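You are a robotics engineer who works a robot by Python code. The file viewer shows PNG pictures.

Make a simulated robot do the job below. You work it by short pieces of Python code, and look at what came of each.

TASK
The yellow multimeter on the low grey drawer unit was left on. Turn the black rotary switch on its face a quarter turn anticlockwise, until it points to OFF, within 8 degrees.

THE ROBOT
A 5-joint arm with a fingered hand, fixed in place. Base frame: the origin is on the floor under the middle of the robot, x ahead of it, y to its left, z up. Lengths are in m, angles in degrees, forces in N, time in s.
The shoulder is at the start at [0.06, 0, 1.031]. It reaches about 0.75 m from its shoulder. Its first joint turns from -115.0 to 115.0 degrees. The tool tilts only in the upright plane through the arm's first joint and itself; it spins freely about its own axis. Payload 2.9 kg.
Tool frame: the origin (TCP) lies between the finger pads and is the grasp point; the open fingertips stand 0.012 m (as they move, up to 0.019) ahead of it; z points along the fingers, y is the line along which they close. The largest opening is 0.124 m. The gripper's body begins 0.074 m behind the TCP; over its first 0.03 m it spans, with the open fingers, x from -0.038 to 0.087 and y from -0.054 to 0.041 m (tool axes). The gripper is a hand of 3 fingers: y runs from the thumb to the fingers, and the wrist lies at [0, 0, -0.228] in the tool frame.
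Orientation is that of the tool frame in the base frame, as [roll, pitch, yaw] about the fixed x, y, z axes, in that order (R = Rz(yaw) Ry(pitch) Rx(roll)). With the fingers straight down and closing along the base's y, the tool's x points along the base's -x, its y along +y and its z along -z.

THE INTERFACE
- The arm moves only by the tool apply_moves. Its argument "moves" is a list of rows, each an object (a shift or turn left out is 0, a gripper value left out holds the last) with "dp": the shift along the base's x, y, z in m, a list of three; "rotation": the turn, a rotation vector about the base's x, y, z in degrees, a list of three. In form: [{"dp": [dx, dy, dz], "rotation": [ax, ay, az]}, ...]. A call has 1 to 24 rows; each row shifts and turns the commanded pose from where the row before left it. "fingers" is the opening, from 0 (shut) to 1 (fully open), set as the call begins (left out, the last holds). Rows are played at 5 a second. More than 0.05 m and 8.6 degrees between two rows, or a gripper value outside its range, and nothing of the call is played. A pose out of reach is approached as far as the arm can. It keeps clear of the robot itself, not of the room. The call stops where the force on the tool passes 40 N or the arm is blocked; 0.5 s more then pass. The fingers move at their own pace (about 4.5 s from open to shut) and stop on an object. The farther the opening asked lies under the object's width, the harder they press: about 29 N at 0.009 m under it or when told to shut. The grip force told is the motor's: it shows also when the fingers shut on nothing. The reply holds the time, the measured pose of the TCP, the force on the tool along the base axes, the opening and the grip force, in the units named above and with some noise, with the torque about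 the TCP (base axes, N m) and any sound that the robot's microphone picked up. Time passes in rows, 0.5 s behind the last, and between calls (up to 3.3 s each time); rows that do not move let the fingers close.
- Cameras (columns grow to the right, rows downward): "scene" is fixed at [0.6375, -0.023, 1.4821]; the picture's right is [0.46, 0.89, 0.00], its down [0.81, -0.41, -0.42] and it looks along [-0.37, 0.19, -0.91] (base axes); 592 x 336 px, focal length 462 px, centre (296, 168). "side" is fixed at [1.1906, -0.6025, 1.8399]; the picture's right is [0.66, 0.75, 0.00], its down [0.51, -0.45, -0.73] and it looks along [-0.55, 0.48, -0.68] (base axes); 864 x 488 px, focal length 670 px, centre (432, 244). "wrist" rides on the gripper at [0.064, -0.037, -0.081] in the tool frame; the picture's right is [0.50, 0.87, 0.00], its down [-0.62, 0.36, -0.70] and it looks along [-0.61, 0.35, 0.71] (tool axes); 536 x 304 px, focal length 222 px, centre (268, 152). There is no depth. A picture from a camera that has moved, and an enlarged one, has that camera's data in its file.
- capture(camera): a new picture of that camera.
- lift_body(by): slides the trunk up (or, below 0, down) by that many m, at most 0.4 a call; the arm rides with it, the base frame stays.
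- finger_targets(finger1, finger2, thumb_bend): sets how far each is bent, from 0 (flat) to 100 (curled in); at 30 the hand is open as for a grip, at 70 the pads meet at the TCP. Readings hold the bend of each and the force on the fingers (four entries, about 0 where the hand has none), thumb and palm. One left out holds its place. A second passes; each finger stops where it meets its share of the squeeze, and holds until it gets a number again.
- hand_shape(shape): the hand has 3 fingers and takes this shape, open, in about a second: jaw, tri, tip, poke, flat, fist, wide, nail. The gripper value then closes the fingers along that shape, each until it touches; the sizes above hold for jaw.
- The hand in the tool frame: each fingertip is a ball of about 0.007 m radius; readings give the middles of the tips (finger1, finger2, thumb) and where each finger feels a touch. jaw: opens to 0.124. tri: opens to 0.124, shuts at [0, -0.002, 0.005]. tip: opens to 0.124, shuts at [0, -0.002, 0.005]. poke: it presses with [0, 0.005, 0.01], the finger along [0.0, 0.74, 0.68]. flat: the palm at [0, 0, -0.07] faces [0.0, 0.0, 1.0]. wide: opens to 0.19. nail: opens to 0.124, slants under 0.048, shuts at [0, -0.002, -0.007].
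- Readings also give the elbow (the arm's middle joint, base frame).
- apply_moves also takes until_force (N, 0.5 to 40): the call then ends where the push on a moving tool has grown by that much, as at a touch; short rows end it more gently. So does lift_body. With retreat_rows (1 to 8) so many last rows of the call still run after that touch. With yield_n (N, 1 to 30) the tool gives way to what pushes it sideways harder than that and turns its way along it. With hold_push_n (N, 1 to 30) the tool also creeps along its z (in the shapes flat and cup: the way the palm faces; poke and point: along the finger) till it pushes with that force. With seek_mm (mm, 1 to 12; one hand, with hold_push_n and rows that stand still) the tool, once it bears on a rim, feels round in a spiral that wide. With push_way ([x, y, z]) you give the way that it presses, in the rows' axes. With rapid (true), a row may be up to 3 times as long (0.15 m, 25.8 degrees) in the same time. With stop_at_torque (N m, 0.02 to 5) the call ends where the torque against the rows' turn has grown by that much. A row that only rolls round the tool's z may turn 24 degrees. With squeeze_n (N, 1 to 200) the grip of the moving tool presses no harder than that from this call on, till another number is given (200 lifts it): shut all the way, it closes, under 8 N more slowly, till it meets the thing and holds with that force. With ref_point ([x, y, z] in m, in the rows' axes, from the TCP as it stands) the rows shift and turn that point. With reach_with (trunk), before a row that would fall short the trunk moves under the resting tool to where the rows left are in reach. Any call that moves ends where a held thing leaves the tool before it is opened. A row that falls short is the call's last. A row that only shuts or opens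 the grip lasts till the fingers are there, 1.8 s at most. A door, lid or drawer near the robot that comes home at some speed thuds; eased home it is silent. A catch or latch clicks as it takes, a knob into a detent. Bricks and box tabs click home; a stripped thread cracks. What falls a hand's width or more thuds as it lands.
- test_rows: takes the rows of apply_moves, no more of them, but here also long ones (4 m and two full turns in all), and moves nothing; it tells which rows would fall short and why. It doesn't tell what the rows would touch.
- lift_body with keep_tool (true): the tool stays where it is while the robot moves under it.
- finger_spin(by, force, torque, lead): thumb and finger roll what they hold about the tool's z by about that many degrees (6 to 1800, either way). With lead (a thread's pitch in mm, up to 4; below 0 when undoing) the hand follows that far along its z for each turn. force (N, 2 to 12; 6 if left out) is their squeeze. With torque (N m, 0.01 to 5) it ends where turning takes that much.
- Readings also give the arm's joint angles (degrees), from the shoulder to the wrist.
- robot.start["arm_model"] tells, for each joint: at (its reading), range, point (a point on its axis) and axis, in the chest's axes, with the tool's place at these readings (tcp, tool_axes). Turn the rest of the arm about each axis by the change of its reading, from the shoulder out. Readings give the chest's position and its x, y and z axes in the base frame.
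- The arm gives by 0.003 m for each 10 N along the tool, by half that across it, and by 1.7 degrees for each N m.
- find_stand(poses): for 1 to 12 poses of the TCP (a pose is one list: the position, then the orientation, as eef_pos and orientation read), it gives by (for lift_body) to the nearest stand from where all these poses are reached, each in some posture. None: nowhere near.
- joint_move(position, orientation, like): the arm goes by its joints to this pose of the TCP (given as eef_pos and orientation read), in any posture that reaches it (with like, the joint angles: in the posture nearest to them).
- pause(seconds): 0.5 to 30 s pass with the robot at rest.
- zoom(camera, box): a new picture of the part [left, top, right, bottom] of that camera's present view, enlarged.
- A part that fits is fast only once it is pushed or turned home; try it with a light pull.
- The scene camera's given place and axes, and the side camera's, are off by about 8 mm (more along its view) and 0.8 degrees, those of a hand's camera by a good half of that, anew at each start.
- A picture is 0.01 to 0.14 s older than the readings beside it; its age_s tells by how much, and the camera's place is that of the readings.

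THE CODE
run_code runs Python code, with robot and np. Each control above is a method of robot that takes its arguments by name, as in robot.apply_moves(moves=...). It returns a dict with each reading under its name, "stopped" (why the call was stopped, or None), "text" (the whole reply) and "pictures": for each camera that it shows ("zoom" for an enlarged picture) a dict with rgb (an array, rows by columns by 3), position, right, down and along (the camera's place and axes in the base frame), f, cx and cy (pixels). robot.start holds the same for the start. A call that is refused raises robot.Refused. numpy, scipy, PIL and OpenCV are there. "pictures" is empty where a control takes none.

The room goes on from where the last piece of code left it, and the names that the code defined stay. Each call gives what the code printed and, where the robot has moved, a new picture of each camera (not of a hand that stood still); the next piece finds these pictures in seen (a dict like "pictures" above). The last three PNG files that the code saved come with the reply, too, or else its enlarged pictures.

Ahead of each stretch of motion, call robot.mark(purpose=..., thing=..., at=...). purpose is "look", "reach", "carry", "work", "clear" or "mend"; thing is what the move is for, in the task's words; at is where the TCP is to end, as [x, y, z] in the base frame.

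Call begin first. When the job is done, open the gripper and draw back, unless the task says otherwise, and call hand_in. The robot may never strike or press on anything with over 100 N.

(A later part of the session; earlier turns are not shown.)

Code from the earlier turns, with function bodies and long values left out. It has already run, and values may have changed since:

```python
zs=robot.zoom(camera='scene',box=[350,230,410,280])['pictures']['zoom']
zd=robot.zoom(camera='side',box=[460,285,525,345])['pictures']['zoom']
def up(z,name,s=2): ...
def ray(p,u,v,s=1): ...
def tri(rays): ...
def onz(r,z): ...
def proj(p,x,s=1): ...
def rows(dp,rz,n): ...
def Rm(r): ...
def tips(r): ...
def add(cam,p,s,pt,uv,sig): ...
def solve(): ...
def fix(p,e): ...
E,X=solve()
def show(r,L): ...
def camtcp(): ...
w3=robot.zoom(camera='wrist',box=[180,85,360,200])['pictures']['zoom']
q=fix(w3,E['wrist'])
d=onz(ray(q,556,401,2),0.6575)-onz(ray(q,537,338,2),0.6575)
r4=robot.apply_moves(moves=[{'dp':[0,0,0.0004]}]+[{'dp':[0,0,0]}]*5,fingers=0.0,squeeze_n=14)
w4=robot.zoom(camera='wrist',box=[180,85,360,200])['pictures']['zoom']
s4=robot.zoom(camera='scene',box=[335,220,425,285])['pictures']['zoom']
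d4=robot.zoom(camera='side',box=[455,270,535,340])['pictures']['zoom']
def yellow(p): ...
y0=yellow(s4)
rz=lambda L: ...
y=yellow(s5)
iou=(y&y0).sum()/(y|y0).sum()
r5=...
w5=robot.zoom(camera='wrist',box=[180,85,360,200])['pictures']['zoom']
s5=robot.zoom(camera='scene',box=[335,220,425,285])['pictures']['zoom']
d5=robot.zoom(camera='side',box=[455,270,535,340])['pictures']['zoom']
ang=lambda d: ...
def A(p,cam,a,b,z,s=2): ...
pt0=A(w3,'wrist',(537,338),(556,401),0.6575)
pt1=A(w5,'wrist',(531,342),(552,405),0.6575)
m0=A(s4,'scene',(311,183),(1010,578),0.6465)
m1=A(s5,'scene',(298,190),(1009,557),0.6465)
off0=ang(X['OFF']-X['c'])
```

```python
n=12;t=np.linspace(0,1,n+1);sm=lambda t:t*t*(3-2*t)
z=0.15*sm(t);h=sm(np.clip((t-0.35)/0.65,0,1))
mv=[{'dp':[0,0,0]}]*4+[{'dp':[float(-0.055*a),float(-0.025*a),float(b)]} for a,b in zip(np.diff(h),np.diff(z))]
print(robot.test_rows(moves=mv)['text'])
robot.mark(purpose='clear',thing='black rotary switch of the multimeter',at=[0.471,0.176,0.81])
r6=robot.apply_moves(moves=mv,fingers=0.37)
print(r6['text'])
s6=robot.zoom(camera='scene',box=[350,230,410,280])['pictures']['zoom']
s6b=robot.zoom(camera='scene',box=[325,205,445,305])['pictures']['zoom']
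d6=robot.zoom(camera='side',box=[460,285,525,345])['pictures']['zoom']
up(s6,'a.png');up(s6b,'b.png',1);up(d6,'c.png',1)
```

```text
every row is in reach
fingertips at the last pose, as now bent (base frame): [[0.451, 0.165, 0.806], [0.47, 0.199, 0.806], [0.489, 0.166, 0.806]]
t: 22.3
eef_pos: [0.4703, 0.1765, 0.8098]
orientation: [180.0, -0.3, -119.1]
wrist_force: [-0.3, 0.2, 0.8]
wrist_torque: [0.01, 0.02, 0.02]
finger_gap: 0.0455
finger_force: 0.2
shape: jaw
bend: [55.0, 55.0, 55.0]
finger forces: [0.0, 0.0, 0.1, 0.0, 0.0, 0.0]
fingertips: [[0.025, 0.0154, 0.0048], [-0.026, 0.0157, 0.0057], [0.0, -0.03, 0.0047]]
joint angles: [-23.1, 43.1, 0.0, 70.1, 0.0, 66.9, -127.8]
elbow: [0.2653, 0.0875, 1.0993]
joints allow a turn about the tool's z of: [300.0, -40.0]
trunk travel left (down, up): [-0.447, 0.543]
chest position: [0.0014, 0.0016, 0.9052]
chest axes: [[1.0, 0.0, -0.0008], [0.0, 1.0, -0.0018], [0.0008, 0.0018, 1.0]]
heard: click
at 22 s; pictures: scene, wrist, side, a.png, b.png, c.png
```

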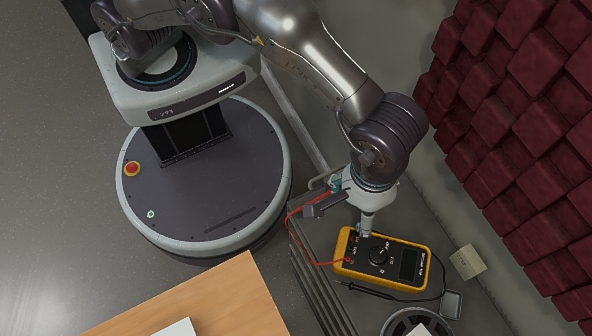

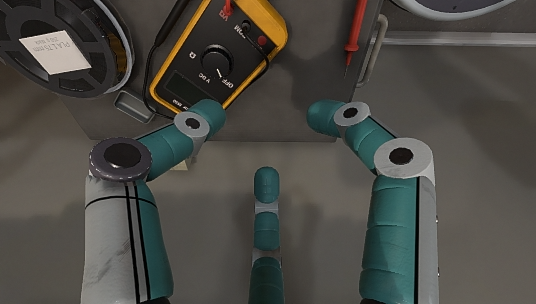

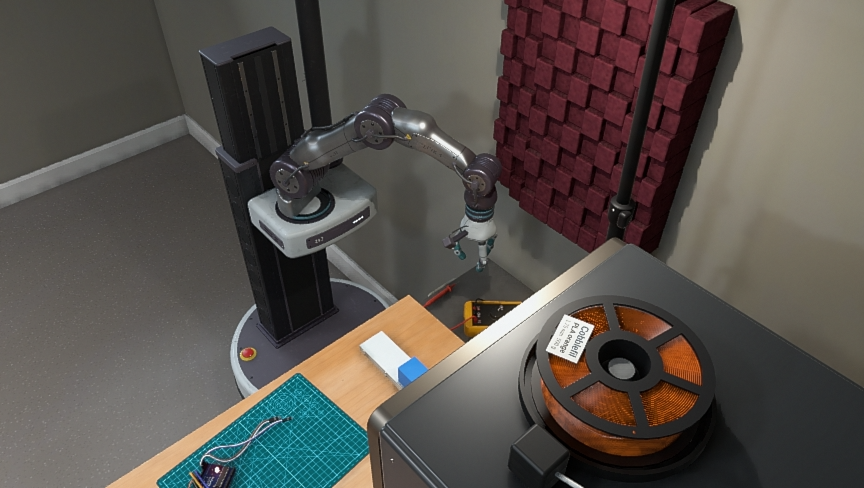

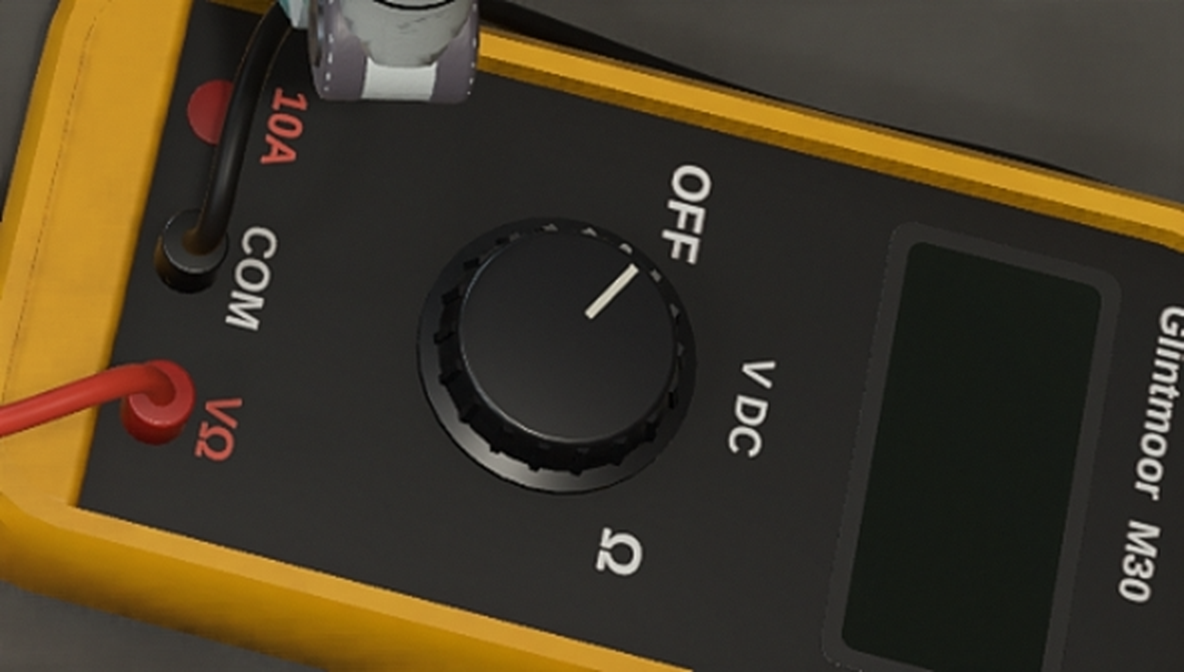

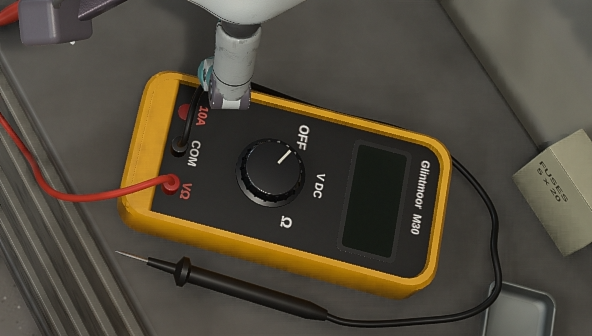

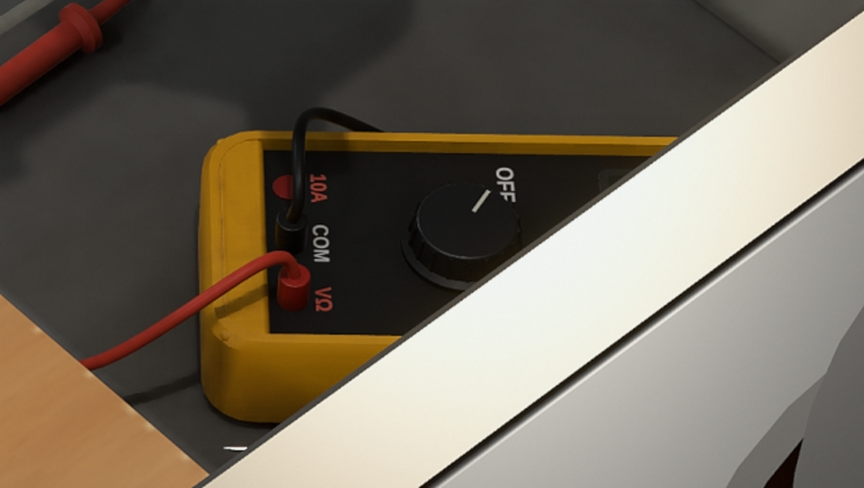

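```python
p=A(s6,'scene',(588,316),(635,267),0.6575); o=A(s6,'scene',(556,356),(686,214),0.6465)
print('pointer',p,'OFF',o,'error',p-o,'start',A(zs,'scene',(599,364),(651,414),0.6575))
q=fix(s6,E['scene']); print('shift',onz(ray(q,556,356,2),0.6465)-onz(ray(q,565,360,2),0.6465))
```

```text
pointer 106.95932400869106 OFF 108.18789274302445 error -1.2285687343333933 start 16.292033673700846
shift [-0.001  -0.0008  0.    ]
at 22 s; pictures: none, as the robot has not moved
```

Request:
hand_in()

```text
Handed in.
```

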